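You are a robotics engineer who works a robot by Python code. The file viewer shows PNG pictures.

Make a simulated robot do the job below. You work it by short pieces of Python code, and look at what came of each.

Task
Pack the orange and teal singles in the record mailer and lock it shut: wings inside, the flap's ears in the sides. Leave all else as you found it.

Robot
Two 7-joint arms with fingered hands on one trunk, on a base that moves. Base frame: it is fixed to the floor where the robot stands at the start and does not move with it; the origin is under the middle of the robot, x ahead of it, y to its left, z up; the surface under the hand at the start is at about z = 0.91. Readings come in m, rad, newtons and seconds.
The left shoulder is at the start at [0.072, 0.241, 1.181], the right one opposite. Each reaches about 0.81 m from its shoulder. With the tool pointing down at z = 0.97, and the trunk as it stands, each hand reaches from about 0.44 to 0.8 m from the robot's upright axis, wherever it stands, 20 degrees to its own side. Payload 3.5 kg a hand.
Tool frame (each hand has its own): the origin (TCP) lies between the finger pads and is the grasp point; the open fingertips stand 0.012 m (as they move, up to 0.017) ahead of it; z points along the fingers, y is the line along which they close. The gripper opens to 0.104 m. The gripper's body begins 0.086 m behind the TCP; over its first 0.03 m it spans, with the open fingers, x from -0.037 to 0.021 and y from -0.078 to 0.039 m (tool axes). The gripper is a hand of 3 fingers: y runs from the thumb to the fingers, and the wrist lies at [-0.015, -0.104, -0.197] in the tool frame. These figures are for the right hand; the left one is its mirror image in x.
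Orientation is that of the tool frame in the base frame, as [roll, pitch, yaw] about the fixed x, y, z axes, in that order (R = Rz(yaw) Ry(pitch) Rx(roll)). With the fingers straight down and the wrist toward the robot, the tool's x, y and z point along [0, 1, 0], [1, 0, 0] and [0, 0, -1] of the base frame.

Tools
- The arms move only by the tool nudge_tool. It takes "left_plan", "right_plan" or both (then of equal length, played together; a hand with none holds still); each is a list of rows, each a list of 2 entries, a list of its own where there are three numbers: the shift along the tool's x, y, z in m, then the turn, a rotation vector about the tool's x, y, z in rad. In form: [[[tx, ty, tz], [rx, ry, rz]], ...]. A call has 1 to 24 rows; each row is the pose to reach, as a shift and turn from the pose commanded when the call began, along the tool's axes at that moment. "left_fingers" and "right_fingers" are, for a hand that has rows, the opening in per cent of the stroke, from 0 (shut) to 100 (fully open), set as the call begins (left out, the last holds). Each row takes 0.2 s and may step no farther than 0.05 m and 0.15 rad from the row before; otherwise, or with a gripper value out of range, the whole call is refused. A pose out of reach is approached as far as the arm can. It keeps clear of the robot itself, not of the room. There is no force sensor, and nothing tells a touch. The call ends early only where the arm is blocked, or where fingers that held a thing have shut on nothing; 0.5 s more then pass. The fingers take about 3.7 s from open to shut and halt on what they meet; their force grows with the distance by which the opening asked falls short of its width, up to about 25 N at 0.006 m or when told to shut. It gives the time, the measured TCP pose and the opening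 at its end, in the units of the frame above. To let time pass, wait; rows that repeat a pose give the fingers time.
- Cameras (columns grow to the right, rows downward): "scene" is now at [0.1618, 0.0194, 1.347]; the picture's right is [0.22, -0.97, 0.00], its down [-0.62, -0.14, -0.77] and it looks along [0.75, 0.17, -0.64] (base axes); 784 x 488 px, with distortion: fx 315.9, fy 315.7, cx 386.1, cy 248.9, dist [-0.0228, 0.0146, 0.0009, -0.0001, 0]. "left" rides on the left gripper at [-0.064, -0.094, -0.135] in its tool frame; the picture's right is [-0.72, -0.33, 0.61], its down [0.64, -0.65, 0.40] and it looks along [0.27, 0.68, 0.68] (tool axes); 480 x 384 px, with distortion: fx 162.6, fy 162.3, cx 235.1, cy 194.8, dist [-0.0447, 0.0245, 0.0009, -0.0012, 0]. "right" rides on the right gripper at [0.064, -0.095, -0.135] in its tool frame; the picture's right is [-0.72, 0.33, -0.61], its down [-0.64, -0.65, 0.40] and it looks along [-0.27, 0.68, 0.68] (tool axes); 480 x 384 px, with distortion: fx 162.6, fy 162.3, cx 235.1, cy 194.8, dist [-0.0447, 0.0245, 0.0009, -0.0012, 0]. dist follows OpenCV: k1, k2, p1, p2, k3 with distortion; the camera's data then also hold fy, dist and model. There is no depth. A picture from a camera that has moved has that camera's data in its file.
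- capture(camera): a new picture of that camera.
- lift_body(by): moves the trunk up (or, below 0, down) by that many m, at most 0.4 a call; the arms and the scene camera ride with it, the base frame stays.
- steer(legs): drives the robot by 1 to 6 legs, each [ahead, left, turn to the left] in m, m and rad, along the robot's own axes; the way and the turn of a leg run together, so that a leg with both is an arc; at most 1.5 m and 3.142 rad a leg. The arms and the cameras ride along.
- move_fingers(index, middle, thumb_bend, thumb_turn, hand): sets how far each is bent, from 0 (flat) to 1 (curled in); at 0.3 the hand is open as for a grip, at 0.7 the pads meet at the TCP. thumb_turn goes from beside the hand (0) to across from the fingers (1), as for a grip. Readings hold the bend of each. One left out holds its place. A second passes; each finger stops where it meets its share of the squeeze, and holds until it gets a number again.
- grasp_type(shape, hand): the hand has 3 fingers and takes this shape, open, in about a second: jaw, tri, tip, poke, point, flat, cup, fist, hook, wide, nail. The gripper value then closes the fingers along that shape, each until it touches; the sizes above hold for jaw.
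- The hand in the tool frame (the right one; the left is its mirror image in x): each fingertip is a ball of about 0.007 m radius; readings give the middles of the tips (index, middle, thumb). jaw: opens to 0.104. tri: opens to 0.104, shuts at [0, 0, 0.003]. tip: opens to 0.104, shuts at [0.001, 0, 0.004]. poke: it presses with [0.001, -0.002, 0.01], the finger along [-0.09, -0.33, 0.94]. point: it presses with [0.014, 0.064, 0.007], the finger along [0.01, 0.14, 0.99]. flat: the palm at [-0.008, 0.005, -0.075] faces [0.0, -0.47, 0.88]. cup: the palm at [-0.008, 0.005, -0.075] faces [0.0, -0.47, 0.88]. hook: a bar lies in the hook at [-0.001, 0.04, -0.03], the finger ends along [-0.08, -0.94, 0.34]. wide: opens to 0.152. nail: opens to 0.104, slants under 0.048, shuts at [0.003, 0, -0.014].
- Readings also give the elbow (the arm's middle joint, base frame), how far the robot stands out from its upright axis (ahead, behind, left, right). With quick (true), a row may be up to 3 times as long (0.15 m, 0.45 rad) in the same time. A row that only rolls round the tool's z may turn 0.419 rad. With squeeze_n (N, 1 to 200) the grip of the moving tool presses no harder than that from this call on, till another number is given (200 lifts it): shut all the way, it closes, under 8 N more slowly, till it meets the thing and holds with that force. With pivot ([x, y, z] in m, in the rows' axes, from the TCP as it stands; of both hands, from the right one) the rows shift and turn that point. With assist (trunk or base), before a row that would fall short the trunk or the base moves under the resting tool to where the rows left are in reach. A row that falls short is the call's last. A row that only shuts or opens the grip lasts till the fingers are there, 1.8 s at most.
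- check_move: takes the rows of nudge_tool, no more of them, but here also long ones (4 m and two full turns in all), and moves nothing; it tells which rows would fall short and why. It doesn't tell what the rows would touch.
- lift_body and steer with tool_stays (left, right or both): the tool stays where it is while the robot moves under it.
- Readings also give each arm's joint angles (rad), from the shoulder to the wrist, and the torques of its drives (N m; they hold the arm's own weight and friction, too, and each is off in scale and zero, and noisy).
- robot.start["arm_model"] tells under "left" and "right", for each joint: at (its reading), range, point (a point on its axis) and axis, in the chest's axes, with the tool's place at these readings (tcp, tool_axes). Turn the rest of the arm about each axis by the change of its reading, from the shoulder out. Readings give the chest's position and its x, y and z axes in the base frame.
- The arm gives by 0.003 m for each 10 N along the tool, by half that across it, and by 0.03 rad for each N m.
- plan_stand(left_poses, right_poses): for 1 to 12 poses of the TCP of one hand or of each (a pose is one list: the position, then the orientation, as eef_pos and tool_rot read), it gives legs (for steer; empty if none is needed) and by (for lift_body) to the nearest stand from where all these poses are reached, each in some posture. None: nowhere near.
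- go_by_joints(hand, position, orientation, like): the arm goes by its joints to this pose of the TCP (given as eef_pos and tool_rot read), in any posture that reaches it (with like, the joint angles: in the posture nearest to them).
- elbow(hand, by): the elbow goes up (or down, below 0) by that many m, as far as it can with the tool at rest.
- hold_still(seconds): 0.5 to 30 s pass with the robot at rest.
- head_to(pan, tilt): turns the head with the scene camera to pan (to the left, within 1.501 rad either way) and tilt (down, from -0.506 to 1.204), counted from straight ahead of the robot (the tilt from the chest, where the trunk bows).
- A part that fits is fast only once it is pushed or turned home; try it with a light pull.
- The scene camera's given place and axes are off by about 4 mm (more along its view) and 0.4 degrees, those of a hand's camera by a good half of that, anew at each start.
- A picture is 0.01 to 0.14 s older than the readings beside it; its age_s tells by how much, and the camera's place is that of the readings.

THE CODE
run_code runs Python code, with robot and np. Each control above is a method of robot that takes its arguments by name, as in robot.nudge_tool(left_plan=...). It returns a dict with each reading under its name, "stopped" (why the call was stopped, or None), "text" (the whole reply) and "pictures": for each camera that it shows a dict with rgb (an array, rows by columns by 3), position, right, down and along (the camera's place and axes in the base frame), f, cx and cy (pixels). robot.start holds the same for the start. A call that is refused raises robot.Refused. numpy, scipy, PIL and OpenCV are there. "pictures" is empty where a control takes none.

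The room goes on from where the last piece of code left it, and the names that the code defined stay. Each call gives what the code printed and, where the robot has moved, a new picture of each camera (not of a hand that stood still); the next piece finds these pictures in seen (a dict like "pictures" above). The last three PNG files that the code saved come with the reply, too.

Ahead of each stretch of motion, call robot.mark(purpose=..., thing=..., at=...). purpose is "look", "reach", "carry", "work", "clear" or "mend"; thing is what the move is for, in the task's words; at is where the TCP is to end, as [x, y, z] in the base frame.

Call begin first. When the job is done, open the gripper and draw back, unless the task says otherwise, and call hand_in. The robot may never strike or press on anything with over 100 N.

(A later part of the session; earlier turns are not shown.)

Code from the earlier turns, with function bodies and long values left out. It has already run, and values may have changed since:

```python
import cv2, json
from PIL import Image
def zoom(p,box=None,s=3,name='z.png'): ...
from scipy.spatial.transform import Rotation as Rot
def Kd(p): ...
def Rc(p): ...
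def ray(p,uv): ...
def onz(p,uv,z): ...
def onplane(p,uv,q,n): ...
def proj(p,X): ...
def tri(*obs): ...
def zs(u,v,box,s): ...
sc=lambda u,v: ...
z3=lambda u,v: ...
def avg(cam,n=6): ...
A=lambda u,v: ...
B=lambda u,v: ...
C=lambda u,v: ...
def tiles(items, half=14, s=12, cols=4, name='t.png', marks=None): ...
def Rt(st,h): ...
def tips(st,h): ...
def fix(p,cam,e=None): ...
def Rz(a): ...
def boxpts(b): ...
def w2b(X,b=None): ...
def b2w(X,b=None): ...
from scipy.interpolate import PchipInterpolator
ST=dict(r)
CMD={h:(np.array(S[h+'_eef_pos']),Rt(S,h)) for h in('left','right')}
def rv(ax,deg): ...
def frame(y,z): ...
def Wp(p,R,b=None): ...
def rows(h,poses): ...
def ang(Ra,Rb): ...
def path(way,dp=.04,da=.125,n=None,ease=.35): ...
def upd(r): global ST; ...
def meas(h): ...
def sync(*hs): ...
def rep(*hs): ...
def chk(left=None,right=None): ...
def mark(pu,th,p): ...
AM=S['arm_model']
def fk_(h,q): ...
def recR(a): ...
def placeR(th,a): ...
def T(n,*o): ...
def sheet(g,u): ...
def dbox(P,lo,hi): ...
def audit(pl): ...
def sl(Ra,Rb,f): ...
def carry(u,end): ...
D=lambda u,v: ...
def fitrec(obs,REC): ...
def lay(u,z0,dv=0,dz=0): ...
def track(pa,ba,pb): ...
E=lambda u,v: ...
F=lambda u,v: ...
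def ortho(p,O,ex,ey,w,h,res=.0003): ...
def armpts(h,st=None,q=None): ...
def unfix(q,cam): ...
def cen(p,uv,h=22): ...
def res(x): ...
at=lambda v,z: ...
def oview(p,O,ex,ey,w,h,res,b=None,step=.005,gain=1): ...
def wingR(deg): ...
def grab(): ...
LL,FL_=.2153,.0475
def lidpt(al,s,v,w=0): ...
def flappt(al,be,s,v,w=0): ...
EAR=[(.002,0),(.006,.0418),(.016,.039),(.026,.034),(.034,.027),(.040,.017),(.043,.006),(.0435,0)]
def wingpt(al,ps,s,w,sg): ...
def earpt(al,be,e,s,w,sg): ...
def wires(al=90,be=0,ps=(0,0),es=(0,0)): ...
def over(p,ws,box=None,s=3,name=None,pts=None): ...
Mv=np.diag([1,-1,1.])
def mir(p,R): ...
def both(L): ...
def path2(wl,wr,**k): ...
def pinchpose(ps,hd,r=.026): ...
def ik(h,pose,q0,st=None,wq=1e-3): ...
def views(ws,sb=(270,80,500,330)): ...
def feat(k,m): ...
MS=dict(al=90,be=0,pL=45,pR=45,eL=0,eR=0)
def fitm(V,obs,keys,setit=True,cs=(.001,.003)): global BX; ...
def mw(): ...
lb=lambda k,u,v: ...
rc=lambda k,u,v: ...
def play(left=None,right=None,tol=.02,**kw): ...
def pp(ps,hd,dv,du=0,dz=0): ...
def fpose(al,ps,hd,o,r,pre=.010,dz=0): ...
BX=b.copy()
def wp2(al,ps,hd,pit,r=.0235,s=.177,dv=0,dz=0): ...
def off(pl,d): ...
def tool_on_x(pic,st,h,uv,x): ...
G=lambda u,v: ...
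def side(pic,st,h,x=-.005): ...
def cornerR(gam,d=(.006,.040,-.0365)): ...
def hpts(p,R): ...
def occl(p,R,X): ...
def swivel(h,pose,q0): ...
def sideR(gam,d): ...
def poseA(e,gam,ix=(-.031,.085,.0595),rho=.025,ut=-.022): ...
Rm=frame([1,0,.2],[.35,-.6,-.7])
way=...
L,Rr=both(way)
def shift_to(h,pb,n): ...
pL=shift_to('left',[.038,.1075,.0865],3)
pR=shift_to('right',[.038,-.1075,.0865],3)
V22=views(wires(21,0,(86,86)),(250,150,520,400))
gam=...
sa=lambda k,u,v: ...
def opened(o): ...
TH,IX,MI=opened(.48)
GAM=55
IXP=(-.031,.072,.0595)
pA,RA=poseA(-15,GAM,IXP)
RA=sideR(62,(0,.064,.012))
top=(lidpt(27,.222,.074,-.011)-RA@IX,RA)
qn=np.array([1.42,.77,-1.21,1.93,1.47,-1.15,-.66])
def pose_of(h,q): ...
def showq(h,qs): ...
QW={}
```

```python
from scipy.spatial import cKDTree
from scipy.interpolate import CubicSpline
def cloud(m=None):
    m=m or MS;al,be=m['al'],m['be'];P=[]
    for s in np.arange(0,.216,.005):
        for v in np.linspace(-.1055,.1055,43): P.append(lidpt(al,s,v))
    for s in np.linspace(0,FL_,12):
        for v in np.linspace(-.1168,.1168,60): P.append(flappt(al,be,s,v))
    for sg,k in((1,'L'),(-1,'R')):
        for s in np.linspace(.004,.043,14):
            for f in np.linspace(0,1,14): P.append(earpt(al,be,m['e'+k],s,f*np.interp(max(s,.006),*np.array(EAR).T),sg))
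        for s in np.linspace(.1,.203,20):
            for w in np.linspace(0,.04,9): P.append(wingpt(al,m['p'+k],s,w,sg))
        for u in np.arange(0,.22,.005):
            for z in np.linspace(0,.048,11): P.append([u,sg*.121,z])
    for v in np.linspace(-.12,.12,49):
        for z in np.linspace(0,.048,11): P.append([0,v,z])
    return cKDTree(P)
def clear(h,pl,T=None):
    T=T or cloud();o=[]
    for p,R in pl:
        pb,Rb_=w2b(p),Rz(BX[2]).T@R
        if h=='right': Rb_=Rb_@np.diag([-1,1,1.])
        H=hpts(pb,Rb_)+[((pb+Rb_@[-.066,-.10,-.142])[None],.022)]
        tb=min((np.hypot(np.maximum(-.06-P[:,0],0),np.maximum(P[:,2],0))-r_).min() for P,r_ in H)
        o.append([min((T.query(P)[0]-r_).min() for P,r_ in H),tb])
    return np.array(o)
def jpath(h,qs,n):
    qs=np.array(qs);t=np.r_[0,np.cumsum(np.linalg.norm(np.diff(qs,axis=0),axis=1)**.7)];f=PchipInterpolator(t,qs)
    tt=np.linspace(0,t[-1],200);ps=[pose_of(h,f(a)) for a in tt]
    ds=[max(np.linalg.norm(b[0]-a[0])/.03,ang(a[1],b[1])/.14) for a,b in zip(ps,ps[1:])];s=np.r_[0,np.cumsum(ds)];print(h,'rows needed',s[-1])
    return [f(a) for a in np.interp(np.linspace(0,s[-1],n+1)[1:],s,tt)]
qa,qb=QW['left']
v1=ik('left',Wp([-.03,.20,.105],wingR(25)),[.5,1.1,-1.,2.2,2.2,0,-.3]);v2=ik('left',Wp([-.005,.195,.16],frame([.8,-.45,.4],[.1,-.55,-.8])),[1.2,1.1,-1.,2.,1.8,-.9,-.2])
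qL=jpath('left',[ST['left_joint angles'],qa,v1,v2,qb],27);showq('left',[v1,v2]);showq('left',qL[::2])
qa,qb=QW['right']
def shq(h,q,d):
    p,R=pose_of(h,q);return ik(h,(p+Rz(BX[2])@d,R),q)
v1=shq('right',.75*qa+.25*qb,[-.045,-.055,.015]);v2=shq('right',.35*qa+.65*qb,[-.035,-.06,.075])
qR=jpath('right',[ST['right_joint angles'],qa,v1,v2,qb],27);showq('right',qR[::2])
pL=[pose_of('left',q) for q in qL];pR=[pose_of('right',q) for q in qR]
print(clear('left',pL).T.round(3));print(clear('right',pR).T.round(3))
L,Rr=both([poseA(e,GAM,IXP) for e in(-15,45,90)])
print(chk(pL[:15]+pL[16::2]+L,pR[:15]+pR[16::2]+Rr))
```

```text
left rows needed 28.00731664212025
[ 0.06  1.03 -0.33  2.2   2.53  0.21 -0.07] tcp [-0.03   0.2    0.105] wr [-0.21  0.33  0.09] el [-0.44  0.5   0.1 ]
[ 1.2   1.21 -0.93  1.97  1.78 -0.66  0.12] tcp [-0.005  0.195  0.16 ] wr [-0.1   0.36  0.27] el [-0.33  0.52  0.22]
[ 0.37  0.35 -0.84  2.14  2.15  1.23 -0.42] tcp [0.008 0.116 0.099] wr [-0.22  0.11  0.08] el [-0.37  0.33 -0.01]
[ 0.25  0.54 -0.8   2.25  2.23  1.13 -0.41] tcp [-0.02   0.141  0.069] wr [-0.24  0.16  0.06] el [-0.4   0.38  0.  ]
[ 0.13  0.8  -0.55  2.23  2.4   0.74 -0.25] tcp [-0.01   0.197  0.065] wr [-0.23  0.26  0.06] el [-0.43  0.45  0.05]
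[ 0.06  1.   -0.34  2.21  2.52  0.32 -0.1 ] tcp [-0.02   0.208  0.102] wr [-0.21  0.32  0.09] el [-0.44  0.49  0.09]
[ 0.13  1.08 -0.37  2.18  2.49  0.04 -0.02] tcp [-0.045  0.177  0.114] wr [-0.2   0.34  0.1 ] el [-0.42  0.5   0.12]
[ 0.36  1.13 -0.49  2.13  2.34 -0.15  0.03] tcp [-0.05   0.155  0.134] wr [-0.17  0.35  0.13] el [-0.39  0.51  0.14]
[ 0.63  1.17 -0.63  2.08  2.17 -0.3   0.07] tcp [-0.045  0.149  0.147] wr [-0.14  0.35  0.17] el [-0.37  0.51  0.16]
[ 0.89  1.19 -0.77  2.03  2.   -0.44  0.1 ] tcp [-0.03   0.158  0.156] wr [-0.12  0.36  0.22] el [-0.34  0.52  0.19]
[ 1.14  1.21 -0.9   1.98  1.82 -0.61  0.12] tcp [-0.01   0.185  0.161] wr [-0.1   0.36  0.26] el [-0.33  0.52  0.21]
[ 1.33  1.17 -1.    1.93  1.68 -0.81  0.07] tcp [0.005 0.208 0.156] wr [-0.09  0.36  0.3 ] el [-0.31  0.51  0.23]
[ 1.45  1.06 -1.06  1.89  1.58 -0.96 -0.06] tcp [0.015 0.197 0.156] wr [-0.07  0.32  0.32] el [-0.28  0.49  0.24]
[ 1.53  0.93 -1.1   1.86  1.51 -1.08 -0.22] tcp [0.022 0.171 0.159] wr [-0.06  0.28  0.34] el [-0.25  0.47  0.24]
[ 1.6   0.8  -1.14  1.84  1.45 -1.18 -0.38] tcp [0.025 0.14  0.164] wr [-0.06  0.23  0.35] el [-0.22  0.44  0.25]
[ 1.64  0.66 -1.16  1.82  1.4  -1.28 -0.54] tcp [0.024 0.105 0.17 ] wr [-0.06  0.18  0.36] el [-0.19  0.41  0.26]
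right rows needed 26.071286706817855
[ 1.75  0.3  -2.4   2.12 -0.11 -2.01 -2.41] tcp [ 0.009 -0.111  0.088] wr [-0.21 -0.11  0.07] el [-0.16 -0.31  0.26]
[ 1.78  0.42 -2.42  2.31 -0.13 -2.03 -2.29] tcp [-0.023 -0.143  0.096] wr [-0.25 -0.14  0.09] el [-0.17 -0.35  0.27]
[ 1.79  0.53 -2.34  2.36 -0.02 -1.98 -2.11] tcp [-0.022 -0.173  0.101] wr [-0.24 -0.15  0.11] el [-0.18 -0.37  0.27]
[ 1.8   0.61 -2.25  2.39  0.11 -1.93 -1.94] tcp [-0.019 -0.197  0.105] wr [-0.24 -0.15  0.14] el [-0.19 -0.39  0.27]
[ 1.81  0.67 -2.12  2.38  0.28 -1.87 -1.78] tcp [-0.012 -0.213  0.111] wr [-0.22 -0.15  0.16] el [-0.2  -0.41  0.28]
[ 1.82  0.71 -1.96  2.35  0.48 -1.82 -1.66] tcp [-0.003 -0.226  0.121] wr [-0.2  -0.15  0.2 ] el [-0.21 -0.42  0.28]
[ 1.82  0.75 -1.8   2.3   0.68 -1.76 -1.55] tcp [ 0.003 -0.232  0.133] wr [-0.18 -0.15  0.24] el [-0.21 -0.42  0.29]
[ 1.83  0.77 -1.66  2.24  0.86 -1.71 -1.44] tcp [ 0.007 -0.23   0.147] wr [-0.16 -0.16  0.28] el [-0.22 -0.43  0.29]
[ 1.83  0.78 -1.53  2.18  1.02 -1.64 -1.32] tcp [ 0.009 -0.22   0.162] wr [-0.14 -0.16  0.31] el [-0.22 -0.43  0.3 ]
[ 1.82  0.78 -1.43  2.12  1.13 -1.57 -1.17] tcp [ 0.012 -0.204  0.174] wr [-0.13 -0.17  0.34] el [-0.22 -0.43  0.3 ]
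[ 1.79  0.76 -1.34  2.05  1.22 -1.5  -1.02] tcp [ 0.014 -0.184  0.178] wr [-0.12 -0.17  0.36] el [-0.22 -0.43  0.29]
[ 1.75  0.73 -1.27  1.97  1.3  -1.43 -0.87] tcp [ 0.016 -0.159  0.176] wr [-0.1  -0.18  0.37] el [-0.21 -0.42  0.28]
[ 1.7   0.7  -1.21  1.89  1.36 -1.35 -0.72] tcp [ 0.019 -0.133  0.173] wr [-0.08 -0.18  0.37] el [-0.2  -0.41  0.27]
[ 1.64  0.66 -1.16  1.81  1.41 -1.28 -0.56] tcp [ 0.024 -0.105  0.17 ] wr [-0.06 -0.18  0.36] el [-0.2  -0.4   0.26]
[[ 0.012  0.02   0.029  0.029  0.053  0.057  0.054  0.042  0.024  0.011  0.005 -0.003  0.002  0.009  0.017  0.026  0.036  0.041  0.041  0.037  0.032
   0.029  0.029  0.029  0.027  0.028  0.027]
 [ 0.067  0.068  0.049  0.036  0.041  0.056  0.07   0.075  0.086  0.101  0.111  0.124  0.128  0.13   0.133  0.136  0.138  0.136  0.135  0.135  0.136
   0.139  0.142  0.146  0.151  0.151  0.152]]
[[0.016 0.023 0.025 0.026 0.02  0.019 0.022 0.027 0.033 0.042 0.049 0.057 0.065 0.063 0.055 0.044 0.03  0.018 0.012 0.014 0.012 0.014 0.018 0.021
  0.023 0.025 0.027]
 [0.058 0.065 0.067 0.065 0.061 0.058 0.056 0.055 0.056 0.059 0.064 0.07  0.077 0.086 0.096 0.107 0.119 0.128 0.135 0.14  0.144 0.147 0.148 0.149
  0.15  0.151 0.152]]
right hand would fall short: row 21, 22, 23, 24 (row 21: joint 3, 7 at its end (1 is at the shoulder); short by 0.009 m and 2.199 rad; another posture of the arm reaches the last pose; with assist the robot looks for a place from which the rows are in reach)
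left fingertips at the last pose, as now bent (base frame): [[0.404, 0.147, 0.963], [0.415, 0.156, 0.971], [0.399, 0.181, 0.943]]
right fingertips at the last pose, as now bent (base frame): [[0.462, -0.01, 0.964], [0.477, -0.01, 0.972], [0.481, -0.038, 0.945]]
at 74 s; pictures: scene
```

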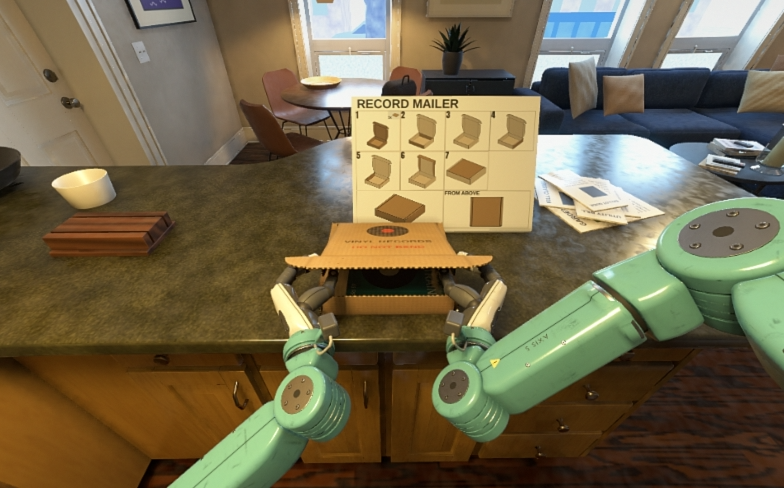

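```python
N=28
qL=jpath('left',[ST['left_joint angles'],QW['left'][0],np.array([.45,1.05,-.75,2.2,2.25,.05,-.2]),np.array([1.2,1.21,-.93,1.97,1.78,-.66,.12]),QW['left'][1]],N)
qR=jpath('right',[ST['right_joint angles'],qa,v1,v2,qb],N)
kp=PchipInterpolator([0,3.5,9,15,21,28],[[.038,.1075,.0865],[-.016,.118,.09],[-.022,.205,.105],[-.005,.228,.155],[.012,.19,.195],top[0]])
pL=[(b2w(kp(i+1)),pose_of('left',q)[1]) for i,q in enumerate(qL)];pR=[(b2w(Mv@kp(i+1)),pose_of('right',q)[1]) for i,q in enumerate(qR)]
pL[-1]=Wp(*top);pR[-1]=Wp(*mir(*top))
for h,pl in(('left',pL),('right',pR)):
    print(clear(h,pl).T.round(3));print('max step',max(ang(a[1],b_[1]) for a,b_ in zip([CMD[h]]+pl,pl)))
    q=ST[h+'_joint angles'];qs=[]
    for a in pl: q=ik(h,a,q);qs.append(q)
    showq(h,qs[1::3])
print(chk(pL[:24],pR[:24]))
```

```text
left rows needed 25.82618835248882
right rows needed 26.071286706817855
[[0.016 0.019 0.021 0.017 0.014 0.014 0.024 0.036 0.042 0.044 0.046 0.048 0.052 0.057 0.061 0.063 0.065 0.067 0.068 0.068 0.066 0.063 0.059 0.053
  0.048 0.044 0.037 0.027]
 [0.056 0.058 0.065 0.067 0.069 0.071 0.073 0.076 0.076 0.081 0.091 0.107 0.116 0.124 0.132 0.14  0.149 0.158 0.166 0.172 0.175 0.176 0.177 0.176
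  0.175 0.17  0.162 0.152]]
max step 0.12916636410538762
[ 0.34  0.4  -0.84  2.17  2.19  1.19 -0.41] tcp [-0.001  0.112  0.088] wr [-0.22  0.12  0.07] el [-0.37  0.34 -0.01]
[ 0.33  0.77 -0.82  2.24  2.2   0.85 -0.3 ] tcp [-0.019  0.136  0.093] wr [-0.23  0.21  0.06] el [-0.39  0.44  0.05]
[ 0.22  1.09 -0.53  2.11  1.67  0.28  0.46] tcp [-0.022  0.194  0.101] wr [-0.19  0.34  0.08] el [-0.41  0.5   0.12]
[ 0.98  1.32 -1.21  1.86  0.39  0.44  1.95] tcp [-0.019  0.217  0.118] wr [-0.13  0.41  0.12] el [-0.37  0.53  0.21]
[ 1.42  1.3  -1.44  1.75 -0.23  0.59  2.42] tcp [-0.008  0.227  0.147] wr [-0.08  0.43  0.2 ] el [-0.34  0.53  0.24]
[ 1.8   1.3  -1.63  1.88 -0.88  0.52  2.9 ] tcp [0.001 0.222 0.172] wr [-0.09  0.4   0.28] el [-0.34  0.53  0.28]
[ 2.04  1.15 -1.71  1.9  -1.29  0.69  3.15] tcp [0.01  0.199 0.193] wr [-0.08  0.34  0.34] el [-0.3   0.51  0.31]
[ 2.08  0.99 -1.71  1.86 -1.36  0.82  2.97] tcp [0.016 0.171 0.194] wr [-0.07  0.28  0.37] el [-0.27  0.48  0.33]
[ 2.1   0.82 -1.72  1.83 -1.43  0.88  2.75] tcp [0.021 0.134 0.184] wr [-0.06  0.22  0.37] el [-0.24  0.44  0.35]
[[0.016 0.019 0.024 0.026 0.027 0.022 0.017 0.022 0.03  0.035 0.043 0.052 0.061 0.061 0.057 0.049 0.039 0.029 0.024 0.027 0.029 0.028 0.031 0.034
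  0.035 0.034 0.032 0.027]
 [0.056 0.059 0.059 0.058 0.054 0.052 0.05  0.05  0.051 0.054 0.061 0.07  0.081 0.092 0.102 0.114 0.126 0.138 0.147 0.154 0.159 0.162 0.163 0.164
  0.163 0.161 0.157 0.152]]
max step 0.13038796382186552
[ 1.76  0.32 -2.42  2.17 -0.14 -2.   -2.38] tcp [-0.001 -0.111  0.088] wr [-0.22 -0.12  0.07] el [-0.16 -0.32  0.26]
[ 1.68  0.44 -2.22  2.28 -0.04 -2.03 -2.21] tcp [-0.019 -0.136  0.093] wr [-0.24 -0.11  0.1 ] el [-0.17 -0.35  0.24]
[ 1.64  0.66 -2.05  2.39  0.07 -1.96 -2.01] tcp [-0.022 -0.194  0.101] wr [-0.24 -0.14  0.14] el [-0.2  -0.4   0.24]
[ 1.6   0.72 -1.78  2.4   0.34 -1.96 -1.82] tcp [-0.019 -0.216  0.118] wr [-0.22 -0.14  0.19] el [-0.21 -0.42  0.23]
[ 1.6   0.75 -1.48  2.33  0.66 -1.92 -1.65] tcp [-0.008 -0.227  0.147] wr [-0.18 -0.15  0.26] el [-0.21 -0.42  0.24]
[ 1.59  0.74 -1.25  2.22  0.91 -1.86 -1.47] tcp [ 0.001 -0.222  0.172] wr [-0.16 -0.16  0.32] el [-0.21 -0.42  0.25]
[ 1.58  0.69 -1.07  2.1   1.06 -1.8  -1.25] tcp [ 0.01  -0.199  0.193] wr [-0.13 -0.17  0.36] el [-0.2  -0.41  0.25]
[ 1.53  0.63 -0.94  1.98  1.16 -1.72 -1.03] tcp [ 0.016 -0.171  0.194] wr [-0.11 -0.18  0.38] el [-0.2  -0.4   0.24]
[ 1.46  0.57 -0.85  1.87  1.22 -1.62 -0.8 ] tcp [ 0.021 -0.134  0.184] wr [-0.08 -0.18  0.38] el [-0.19 -0.38  0.22]
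every row is in reach
left fingertips at the last pose, as now bent (base frame): [[0.431, 0.219, 1.1], [0.442, 0.231, 1.104], [0.408, 0.251, 1.097]]
right fingertips at the last pose, as now bent (base frame): [[0.527, -0.055, 1.089], [0.536, -0.044, 1.098], [0.544, -0.08, 1.112]]
at 74 s; pictures: scene
```

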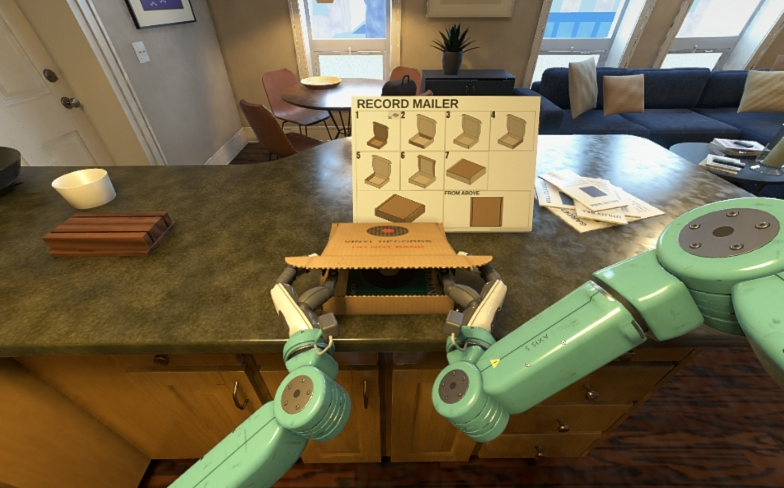

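```python
def bump(A_):
    o=[]
    for i,(p,R) in enumerate(pL):
        d=R@[0,.6,.8];w=np.sin(np.pi*np.clip((i-2)/15,0,1))**2 if i>9 else np.sin(np.pi/2*np.clip((i-2)/5.5,0,1))**2
        o.append((p,rv(np.cross([0,0,1],d),A_*w)@R))
    return o
good=[]
for A_ in(4,7,10,13,16):
    q=ST['left_joint angles'];pl=bump(A_)
    for a in pl: q=ik('left',a,q)
    ms=max(ang(a[1],b_[1]) for a,b_ in zip(pl,pl[1:]));print(A_,q.round(2),ms)
    if q[5]<0: good.append(A_)
A_=good[len(good)//2] if good else 0
pL2=bump(A_);print(A_,clear('left',pL2).min(0))
def refine(pl,start,n):
    al=[start]+pl;t=np.arange(len(al));tk=np.linspace(0,len(pl),n+1)[1:]
    from scipy.spatial.transform import Slerp
    s=Slerp(t,Rot.from_matrix([a[1] for a in al]));f=PchipInterpolator(t,[a[0] for a in al]);return [(f(a),s(a).as_matrix()) for a in tk]
ms=max(ang(a[1],b_[1]) for pl in(pL2,pR) for a,b_ in zip(pl,pl[1:]));n=max(28,int(np.ceil(28*ms/.147)))
pL2=refine(pL2,CMD['left'],n);pR2=refine(pR,CMD['right'],n)
c_=chk(pL2[:24],pR2[:24]);print(n,c_);assert c_.startswith('every') and clear('left',pL2).min()>.009
mark("reach","mailer's flap",pL2[-1][0])
r=play(pL2,pR2,left_fingers=48,right_fingers=48)
V23=views(mw(),(250,150,520,400));ST23=ST
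```

```text
4 [ 1.45  0.56 -0.9   1.82  1.27 -1.47 -0.59] 0.13367562669142688
7 [ 1.49  0.59 -0.95  1.82  1.3  -1.43 -0.58] 0.13754850282521813
10 [ 1.56  0.63 -1.05  1.82  1.35 -1.35 -0.56] 0.14239262421166302
13 [ 1.73  0.68 -1.27  1.82  1.45 -1.2  -0.53] 0.14878573128175876
16 [ 2.14  0.69 -1.81  1.82  1.7  -0.86 -0.53] 0.15606980359973552
10 [0.0146 0.0558]
28 every row is in reach
left fingertips at the last pose, as now bent (base frame): [[0.431, 0.219, 1.1], [0.442, 0.231, 1.104], [0.408, 0.251, 1.097]]
right fingertips at the last pose, as now bent (base frame): [[0.527, -0.055, 1.089], [0.536, -0.044, 1.098], [0.544, -0.08, 1.112]]
left t 81.0 box [0.0242 0.1053 0.1706] err [0.0005 0.0005 0.001 ] aerr 0.005 w 0.0486 bend [0.51, 0.51, 0.52, 1.0] 
   q [1.532, 0.618, -1.009, 1.827, 1.325, -1.382, -0.56] tips [[-0.0055, 0.0321, 0.0047], [0.0114, 0.0321, 0.0033], [0.0003, -0.0337, 0.0025]]
right t 81.0 box [ 0.0233 -0.1041  0.1691] err [-0.0005  0.0008 -0.0005] aerr 0.005 w 0.0493 bend [0.51, 0.51, 0.51, 1.0] 
   q [1.464, 0.576, -0.911, 1.824, 1.288, -1.452, -0.593] tips [[0.0059, 0.0317, 0.0038], [-0.0107, 0.0313, 0.0043], [-0.0004, -0.0322, 0.003]]
at 81 s; pictures: scene, right, left, a.png, b.png, c.png
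```

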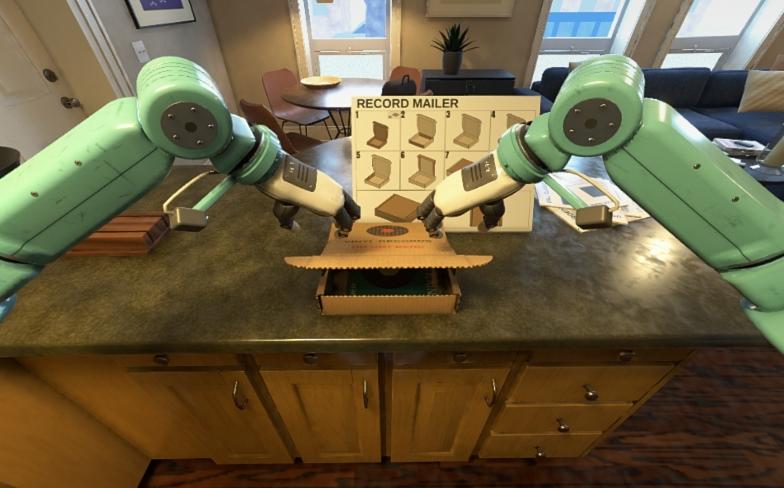

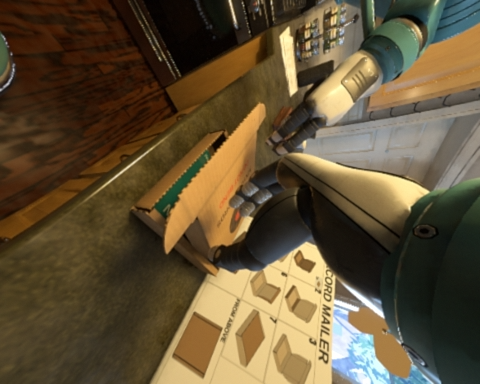

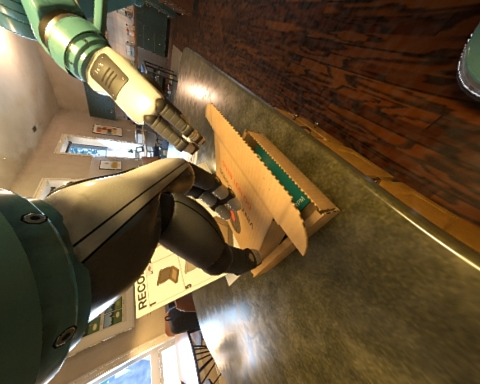

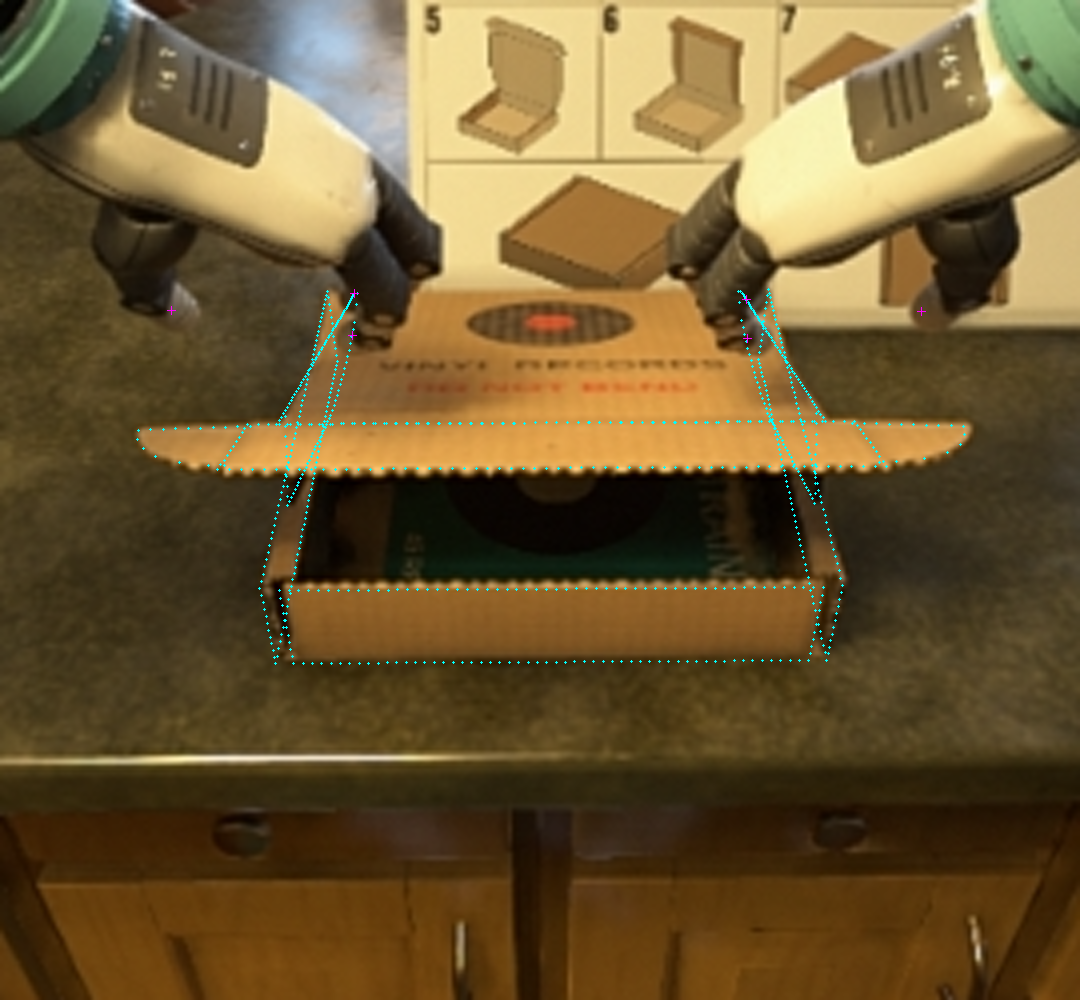

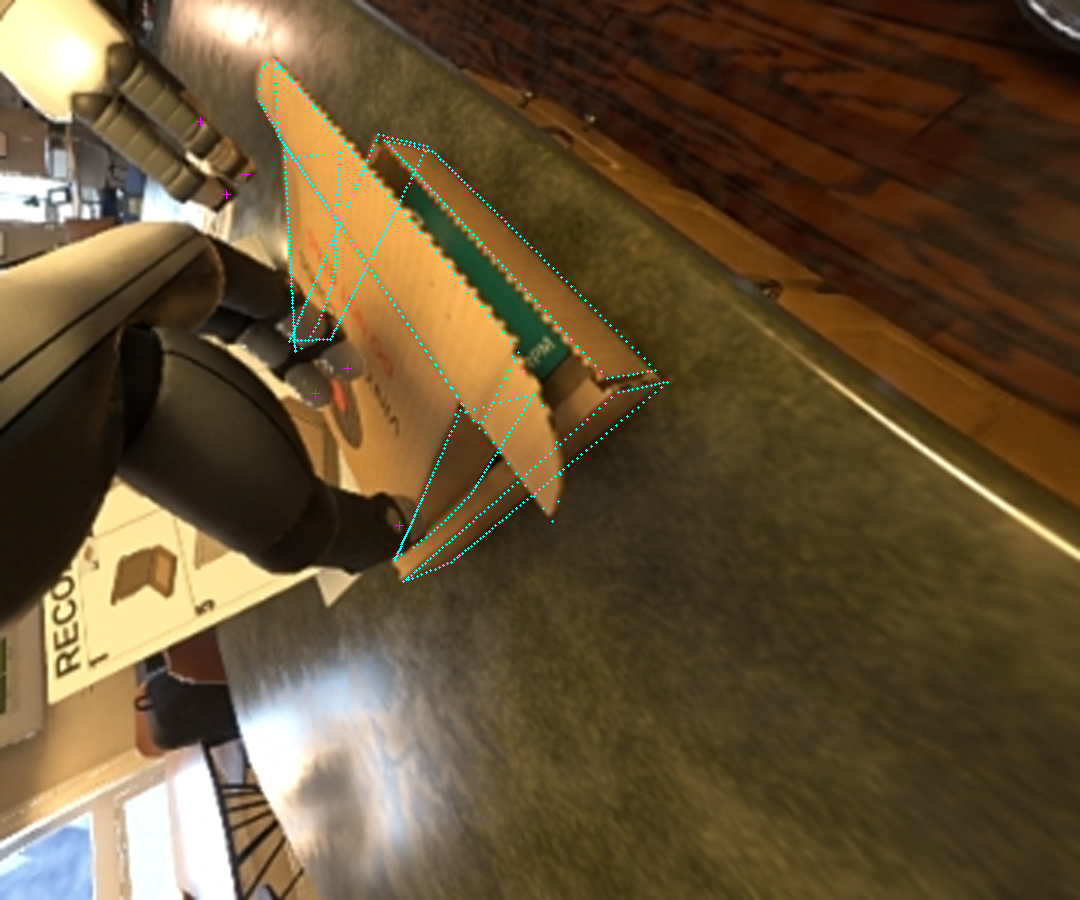

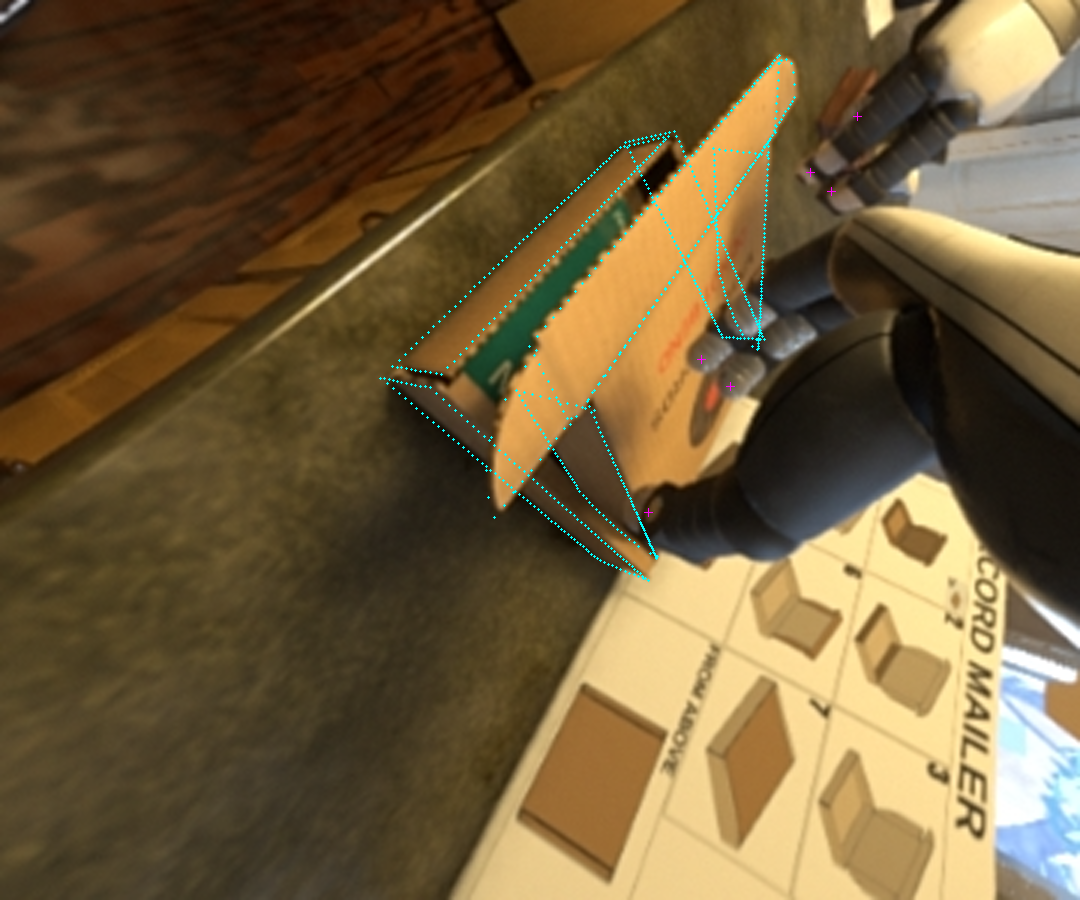

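```python
def ftiles(V,lst,name='a.png',half=14,s=12,m=None):
    m=m or MS
    tiles([(V[c],proj(V[c],b2w([feat(k,m) for k in ks.split()])).mean(0),c+' '+ks,proj(V[c],b2w([feat(k,m) for k in ks.split()]))) for c,ks in lst],name=name,half=half,s=s)
ftiles(V23,[('scene','ftL fbL fwtL'),('scene','ftR fbR fwtR'),('left','ftL fbL fwtL'),('right','ftR fbR fwtR'),('left','ftR fbR'),('right','ftL fbL'),('left','btL'),('right','btR'),('left','etipL'),('right','etipR'),('left','lidL frootL'),('right','lidR frootR')])
```

```text
at 81 s; pictures: a.png
```

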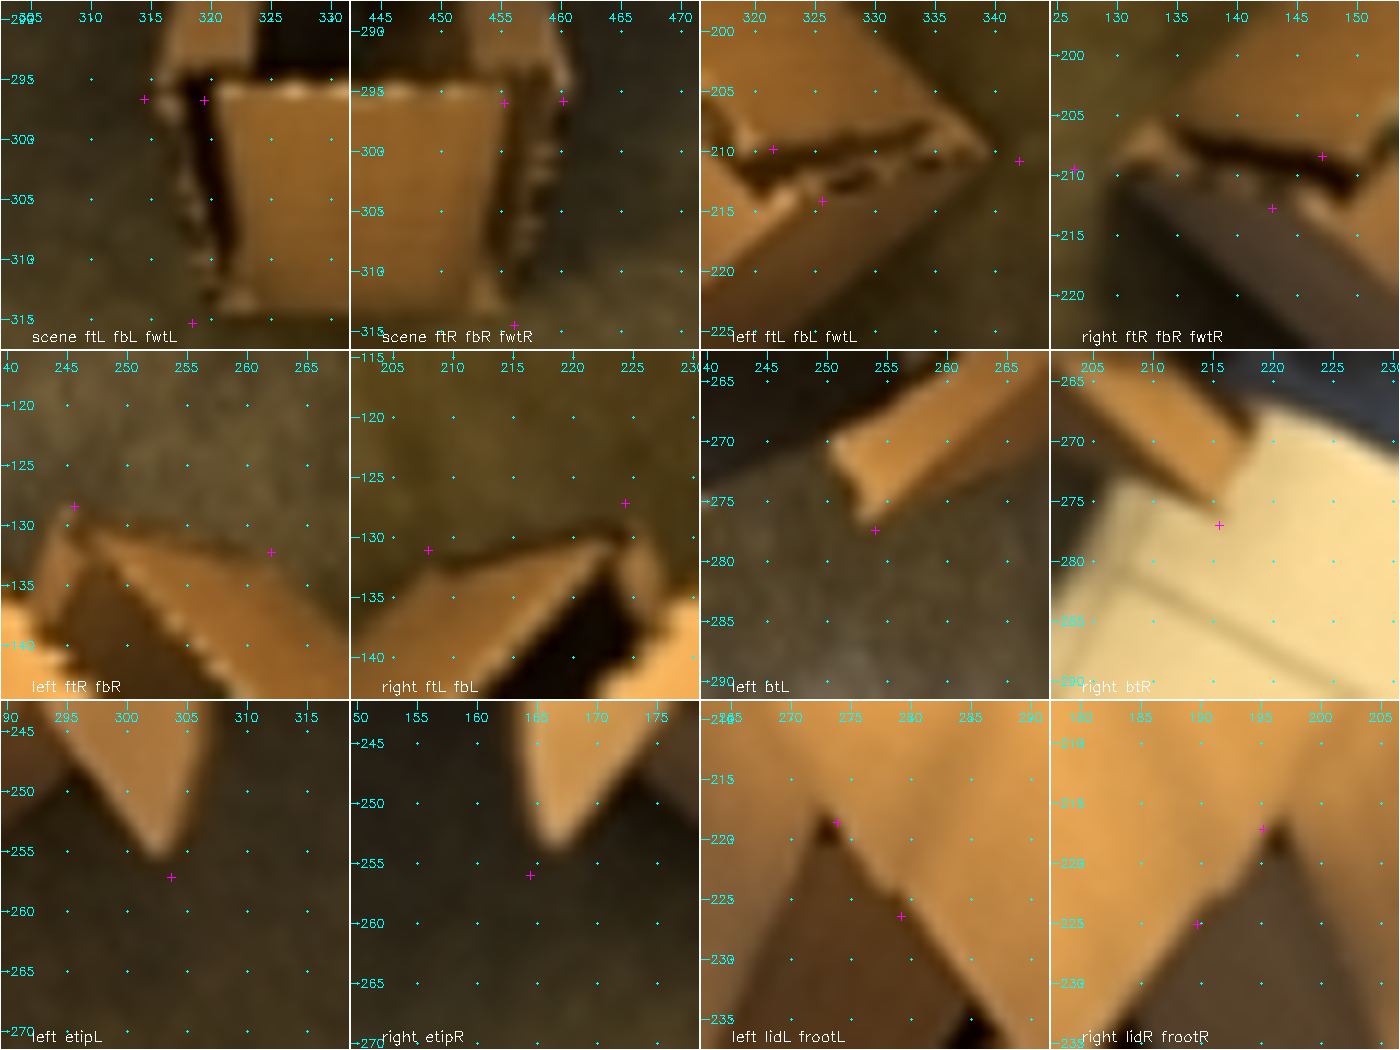

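```python
b,m=fitm(V23,[('scene','ftL',(315.2,295.5)),('scene','fbL',(319,314.6)),('scene','fwtL',(320.4,296.3)),('scene','ftR',(461.3,294.8)),('scene','fbR',(457,314)),('scene','fwtR',(455.8,295.5)),
('left','ftL',(324,214.4)),('left','fbL',(340,210.3)),('left','fwtL',(320.7,209.8)),('right','ftR',(145,212.8)),('right','fbR',(129.3,209.3)),('right','fwtR',(149.3,208.8)),
('left','ftR',(245,129.3)),('right','ftL',(225.3,128.3)),('left','btL',(253.1,277.4)),('right','btR',(215.7,276.5)),('left','etipL',(302.6,256.3)),('right','etipR',(166.6,254.5))],['al'])
TH=np.array([0,-.033,.0028]);IX=np.array([-.0057,.032,.0042]);MI=np.array([.011,.0317,.004])
pl=[(lidpt(a,.211,.074,-.0105)-RA@IX,RA) for a in(24,21,17.5,14,10.5,7,4,2,.5,0)]
L,Rr=both(pl);print(chk(L,Rr))
mark("work","mailer's lid",L[-1][0])
r=play(L,Rr)
MS.update(al=0)
print(w2b(tips(ST,'left')),w2b(tips(ST,'right')),ST['left_joint torques'],ST23['left_joint torques'])
V24=views(mw(),(270,180,500,380));ST24=ST
```

```text
res [ 0.1  0.4  0.2 -0.  -0.2 -0.2 -0.7  0.3 -0.4 -0.2 -0.1 -0.2 -0.  -0.2  0.5  0.6 -0.7  0.1  0.2  0.1 -0.6  0.3 -0.  -0.2  0.  -0.4 -0.1 -0.3  0.3
 -0.2  0.6  0.  -0.   0.1 -0.4  0.5]
cams [-0.      0.0003 -0.0001  0.0004  0.0007  0.0005 -0.0008  0.0011 -0.0026 -0.0009 -0.0015 -0.0011]
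shift [ 0.0017 -0.001   0.    ] yaw -0.02 {'al': 20.6, 'be': 0.0, 'pL': 86.0, 'pR': 86.0, 'eL': 0.0, 'eR': 0.0}
every row is in reach
left fingertips at the last pose, as now bent (base frame): [[0.441, 0.15, 0.97], [0.455, 0.155, 0.979], [0.418, 0.21, 0.982]]
right fingertips at the last pose, as now bent (base frame): [[0.493, 0.01, 0.972], [0.507, 0.015, 0.98], [0.516, -0.05, 0.984]]
left t 83.5 box [0.0056 0.1065 0.0694] err [ 0.0005  0.0014 -0.0002] aerr 0.008 w 0.049 bend [0.51, 0.51, 0.51, 1.0] 
   q [1.326, 0.696, -1.107, 1.955, 1.147, -1.204, -0.518] tips [[-0.0055, 0.0321, 0.0047], [0.0114, 0.0321, 0.0033], [0.0003, -0.0337, 0.0025]]
right t 83.5 box [ 0.0046 -0.1048  0.0705] err [-0.0006  0.0002  0.0009] aerr 0.004 w 0.0493 bend [0.51, 0.51, 0.51, 1.0] 
   q [1.236, 0.653, -0.979, 1.946, 1.124, -1.288, -0.581] tips [[0.0059, 0.0317, 0.0038], [-0.0107, 0.0313, 0.0043], [-0.0004, -0.0322, 0.003]]
[[0.0056 0.0754 0.0588]
 [0.0198 0.0754 0.0681]
 [0.0043 0.1402 0.0716]] [[ 0.0035 -0.074   0.0605]
 [ 0.0183 -0.0746  0.068 ]
 [ 0.004  -0.1371  0.0721]] [10.41, 1.53, 5.1, 0.57, -0.03, 0.39, -0.05] [12.36, 0.12, 5.4, 0.32, -0.06, 0.57, -0.01]
at 83 s; pictures: scene, right, left, a.png, b.png, c.png
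```

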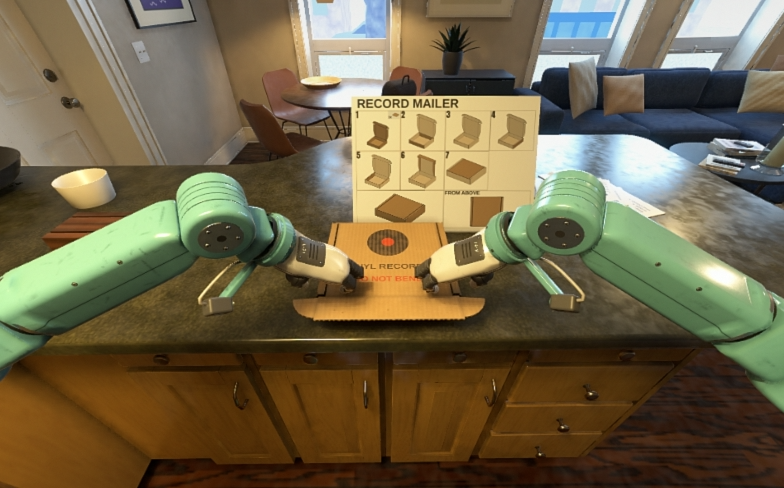

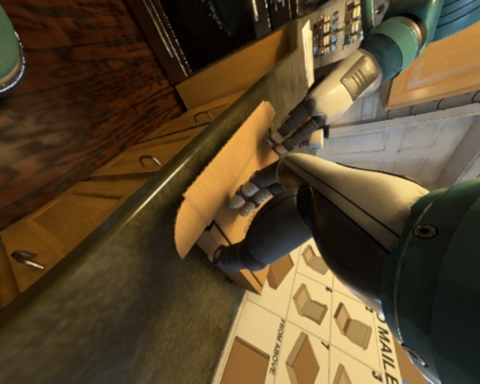

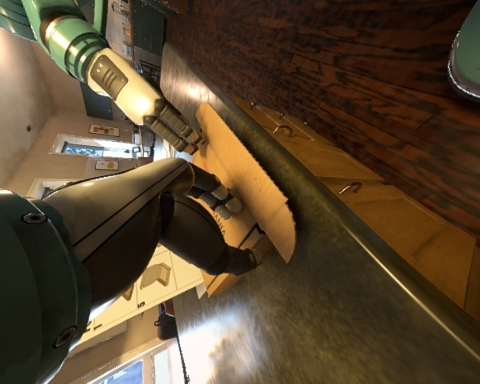

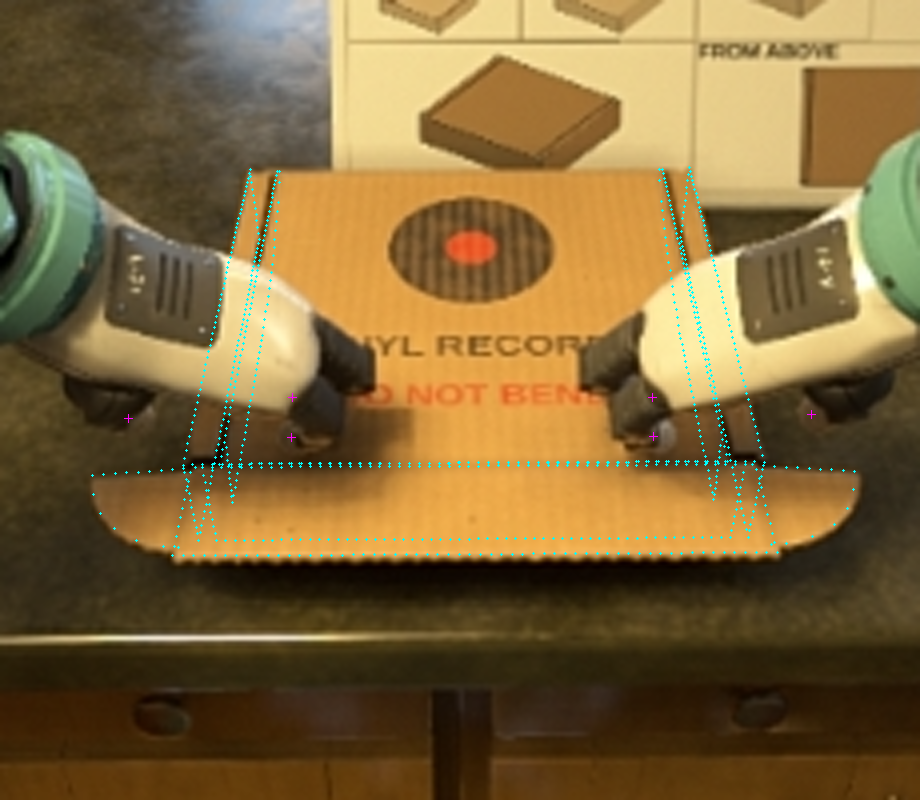

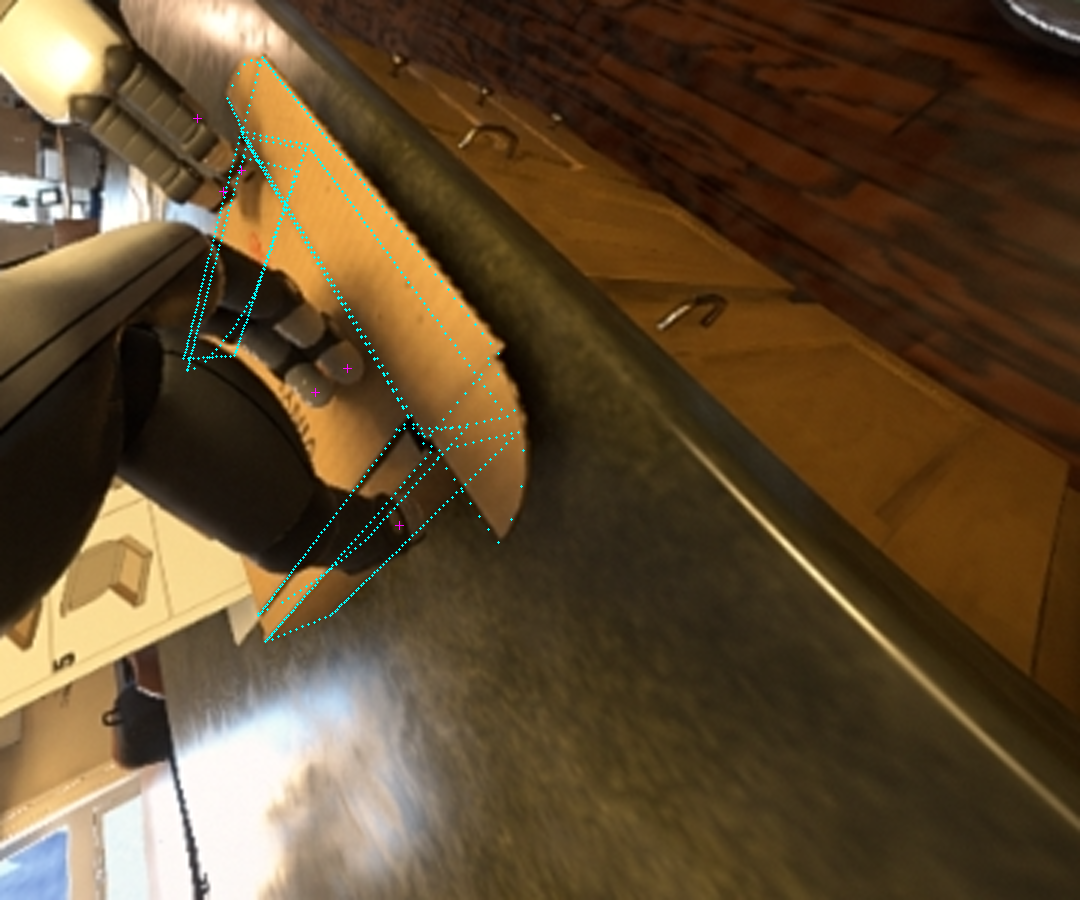

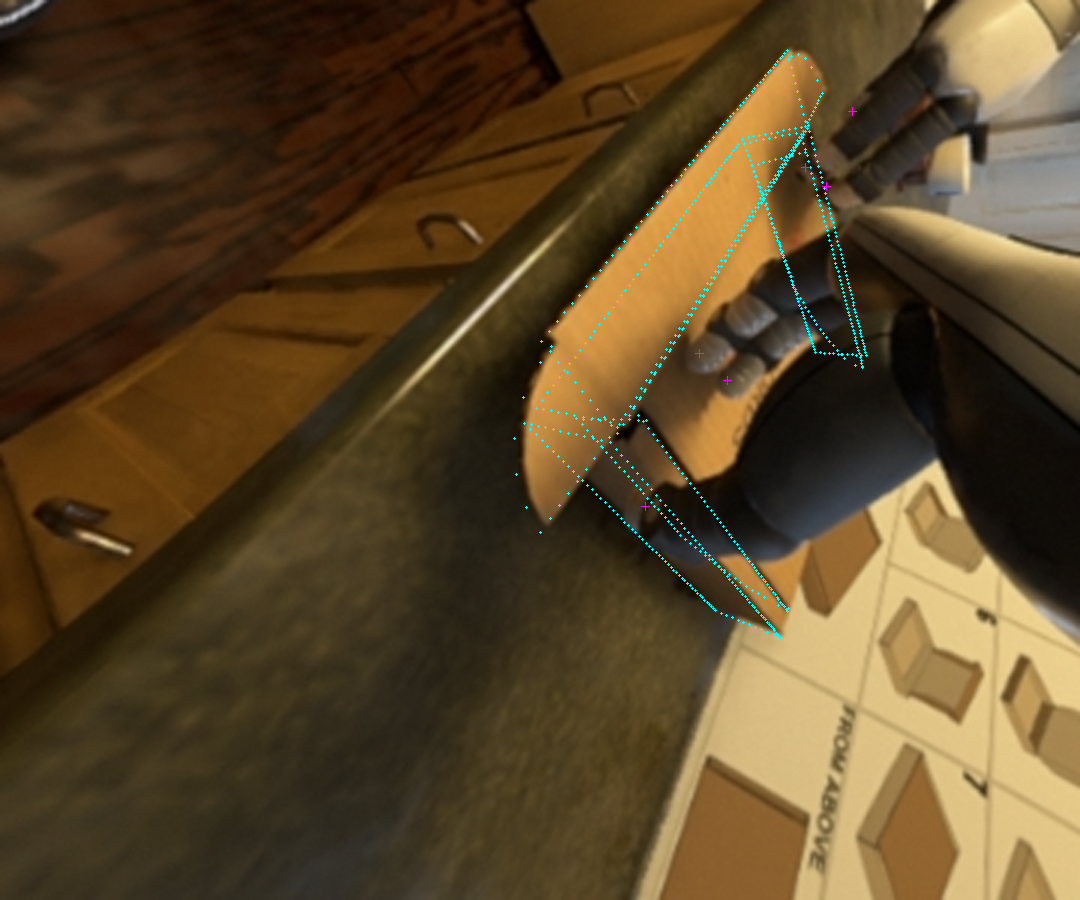

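```python
def poseT(th,gam,iu=-.031,iz=.0625):
    th=np.array(th,float);dv=np.sqrt(np.sum((TH-IX)**2)-(th[0]-iu)**2-(th[2]-iz)**2)
    R=sideR(gam,th-np.array([iu,th[1]-dv,iz]));return (th-R@TH,R)
def thumb_at(e,rho=.025,ut=-.021):
    a=np.radians(e);return [ut,.1153+rho*np.cos(a)+.0105*np.sin(a),.050-rho*np.sin(a)+.0105*np.cos(a)]
pl=[poseT([.001,.139,.074],61,-.001,.063),poseT([-.012,.139,.073],60,-.018,.064),poseT([-.021,.1395,.067],59,-.031,.063)]+[poseT(thumb_at(e),59-4*e/82) for e in(0,11,23,35,47,59,70,78,82)]
L,Rr=both(pl);print(max(ang(a[1],b_[1]) for a,b_ in zip(pl,pl[1:])),chk(L,Rr))
mark("work","flap's ears",L[-1][0])
r=play(L,Rr)
MS.update(eL=82,eR=82)
print(w2b(tips(ST,'left')),w2b(tips(ST,'right')),w2b(armpts('left'))[3:6],w2b(armpts('right'))[3:6])
V25=grab();ST25=ST
def upright(p,X,half=.05,res=.00015,gain=1.5,ws=None,pts=None):
    # level view from the camera's place toward box point X
    c=np.array(p['position']);Xw=b2w(X);d=(Xw-c)/np.linalg.norm(Xw-c);ex=np.cross(d,[0,0,1]);ex/=np.linalg.norm(ex);ey=np.cross(d,ex)
    O=Xw-half*(ex+ey);im=ortho(p,O,ex,ey,2*half+1e-9,2*half+1e-9,res);im=np.ascontiguousarray((255*(im/255.)**(1/gain)).astype(np.uint8))
    def to(P):
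        P=b2w(np.atleast_2d(P))-c;P=c+P*((Xw-c)@d/(P@d))[:,None]-O;return np.stack([P@ex,P@ey],1)/res
    def back(u,v): return tuple(proj(p,O+u*res*ex+v*res*ey)[0])
    for w in ws or []:
        for q in to(np.vstack([np.linspace(a,b,max(2,int(np.linalg.norm(a-b)/.002))) for a,b in zip(w,w[1:])])): cv2.circle(im,(int(round(q[0])),int(round(q[1]))),1,(0,255,255),-1)
    if pts is not None:
        for q in to(pts): cv2.drawMarker(im,(int(q[0]),int(q[1])),(255,0,255),cv2.MARKER_CROSS,11,1)
    return im,back
def corners(V):
    global UB
    tp=w2b(np.vstack([tips(ST,'left'),tips(ST,'right')]))
    a,bl=upright(V['left'],[-.015,.116,.03]);c,br=upright(V['right'],[-.015,-.116,.03]);UB={'left':bl,'right':br}
    a2=upright(V['left'],[-.015,.116,.03],ws=mw(),pts=tp)[0];c2=upright(V['right'],[-.015,-.116,.03],ws=mw(),pts=tp)[0]
    Image.fromarray(np.hstack([a,a2])).save('a.png');Image.fromarray(np.hstack([c,c2])).save('b.png')
    bx=(290,275,490,345);Image.fromarray(np.vstack([over(V['scene'],[],bx,7),over(V['scene'],mw(),bx,7,pts=b2w(tp))])).save('c.png')
corners(V25)
```

```text
0.10176383111667966 every row is in reach
left fingertips at the last pose, as now bent (base frame): [[0.407, 0.139, 0.974], [0.418, 0.148, 0.982], [0.398, 0.193, 0.938]]
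right fingertips at the last pose, as now bent (base frame): [[0.46, -0.004, 0.975], [0.475, -0.003, 0.983], [0.489, -0.05, 0.939]]
left t 86.4 box [-0.0261  0.107   0.0482] err [-0.0004  0.0023 -0.0003] aerr 0.008 w 0.0499 bend [0.51, 0.51, 0.53, 1.0] 
   q [0.611, 0.902, -0.691, 1.951, 2.056, -0.49, -1.602] tips [[-0.0068, 0.032, 0.0044], [0.0114, 0.0321, 0.0033], [-0.0005, -0.0322, 0.004]]
right t 86.4 box [-0.0257 -0.1064  0.0501] err [-0.     -0.0017  0.0016] aerr 0.003 w 0.0501 bend [0.51, 0.51, 0.5, 1.0] 
   q [0.539, 0.826, -0.553, 1.939, 1.944, -0.609, -1.532] tips [[0.0059, 0.0317, 0.0038], [-0.0107, 0.0313, 0.0043], [-0.0004, -0.0322, 0.003]]
[[-0.0322  0.0775  0.0617]
 [-0.0179  0.0833  0.0715]
 [-0.0213  0.13    0.0258]] [[-0.0315 -0.0776  0.0641]
 [-0.0175 -0.0824  0.0718]
 [-0.0206 -0.1302  0.0289]] [[-0.3381  0.4666  0.0983]
 [-0.2548  0.4243  0.0923]
 [-0.1144  0.2991  0.1132]] [[-0.3473 -0.4512  0.0787]
 [-0.2612 -0.4144  0.079 ]
 [-0.1134 -0.3021  0.116 ]]
at 86 s; pictures: scene, right, left, a.png, b.png, c.png
```

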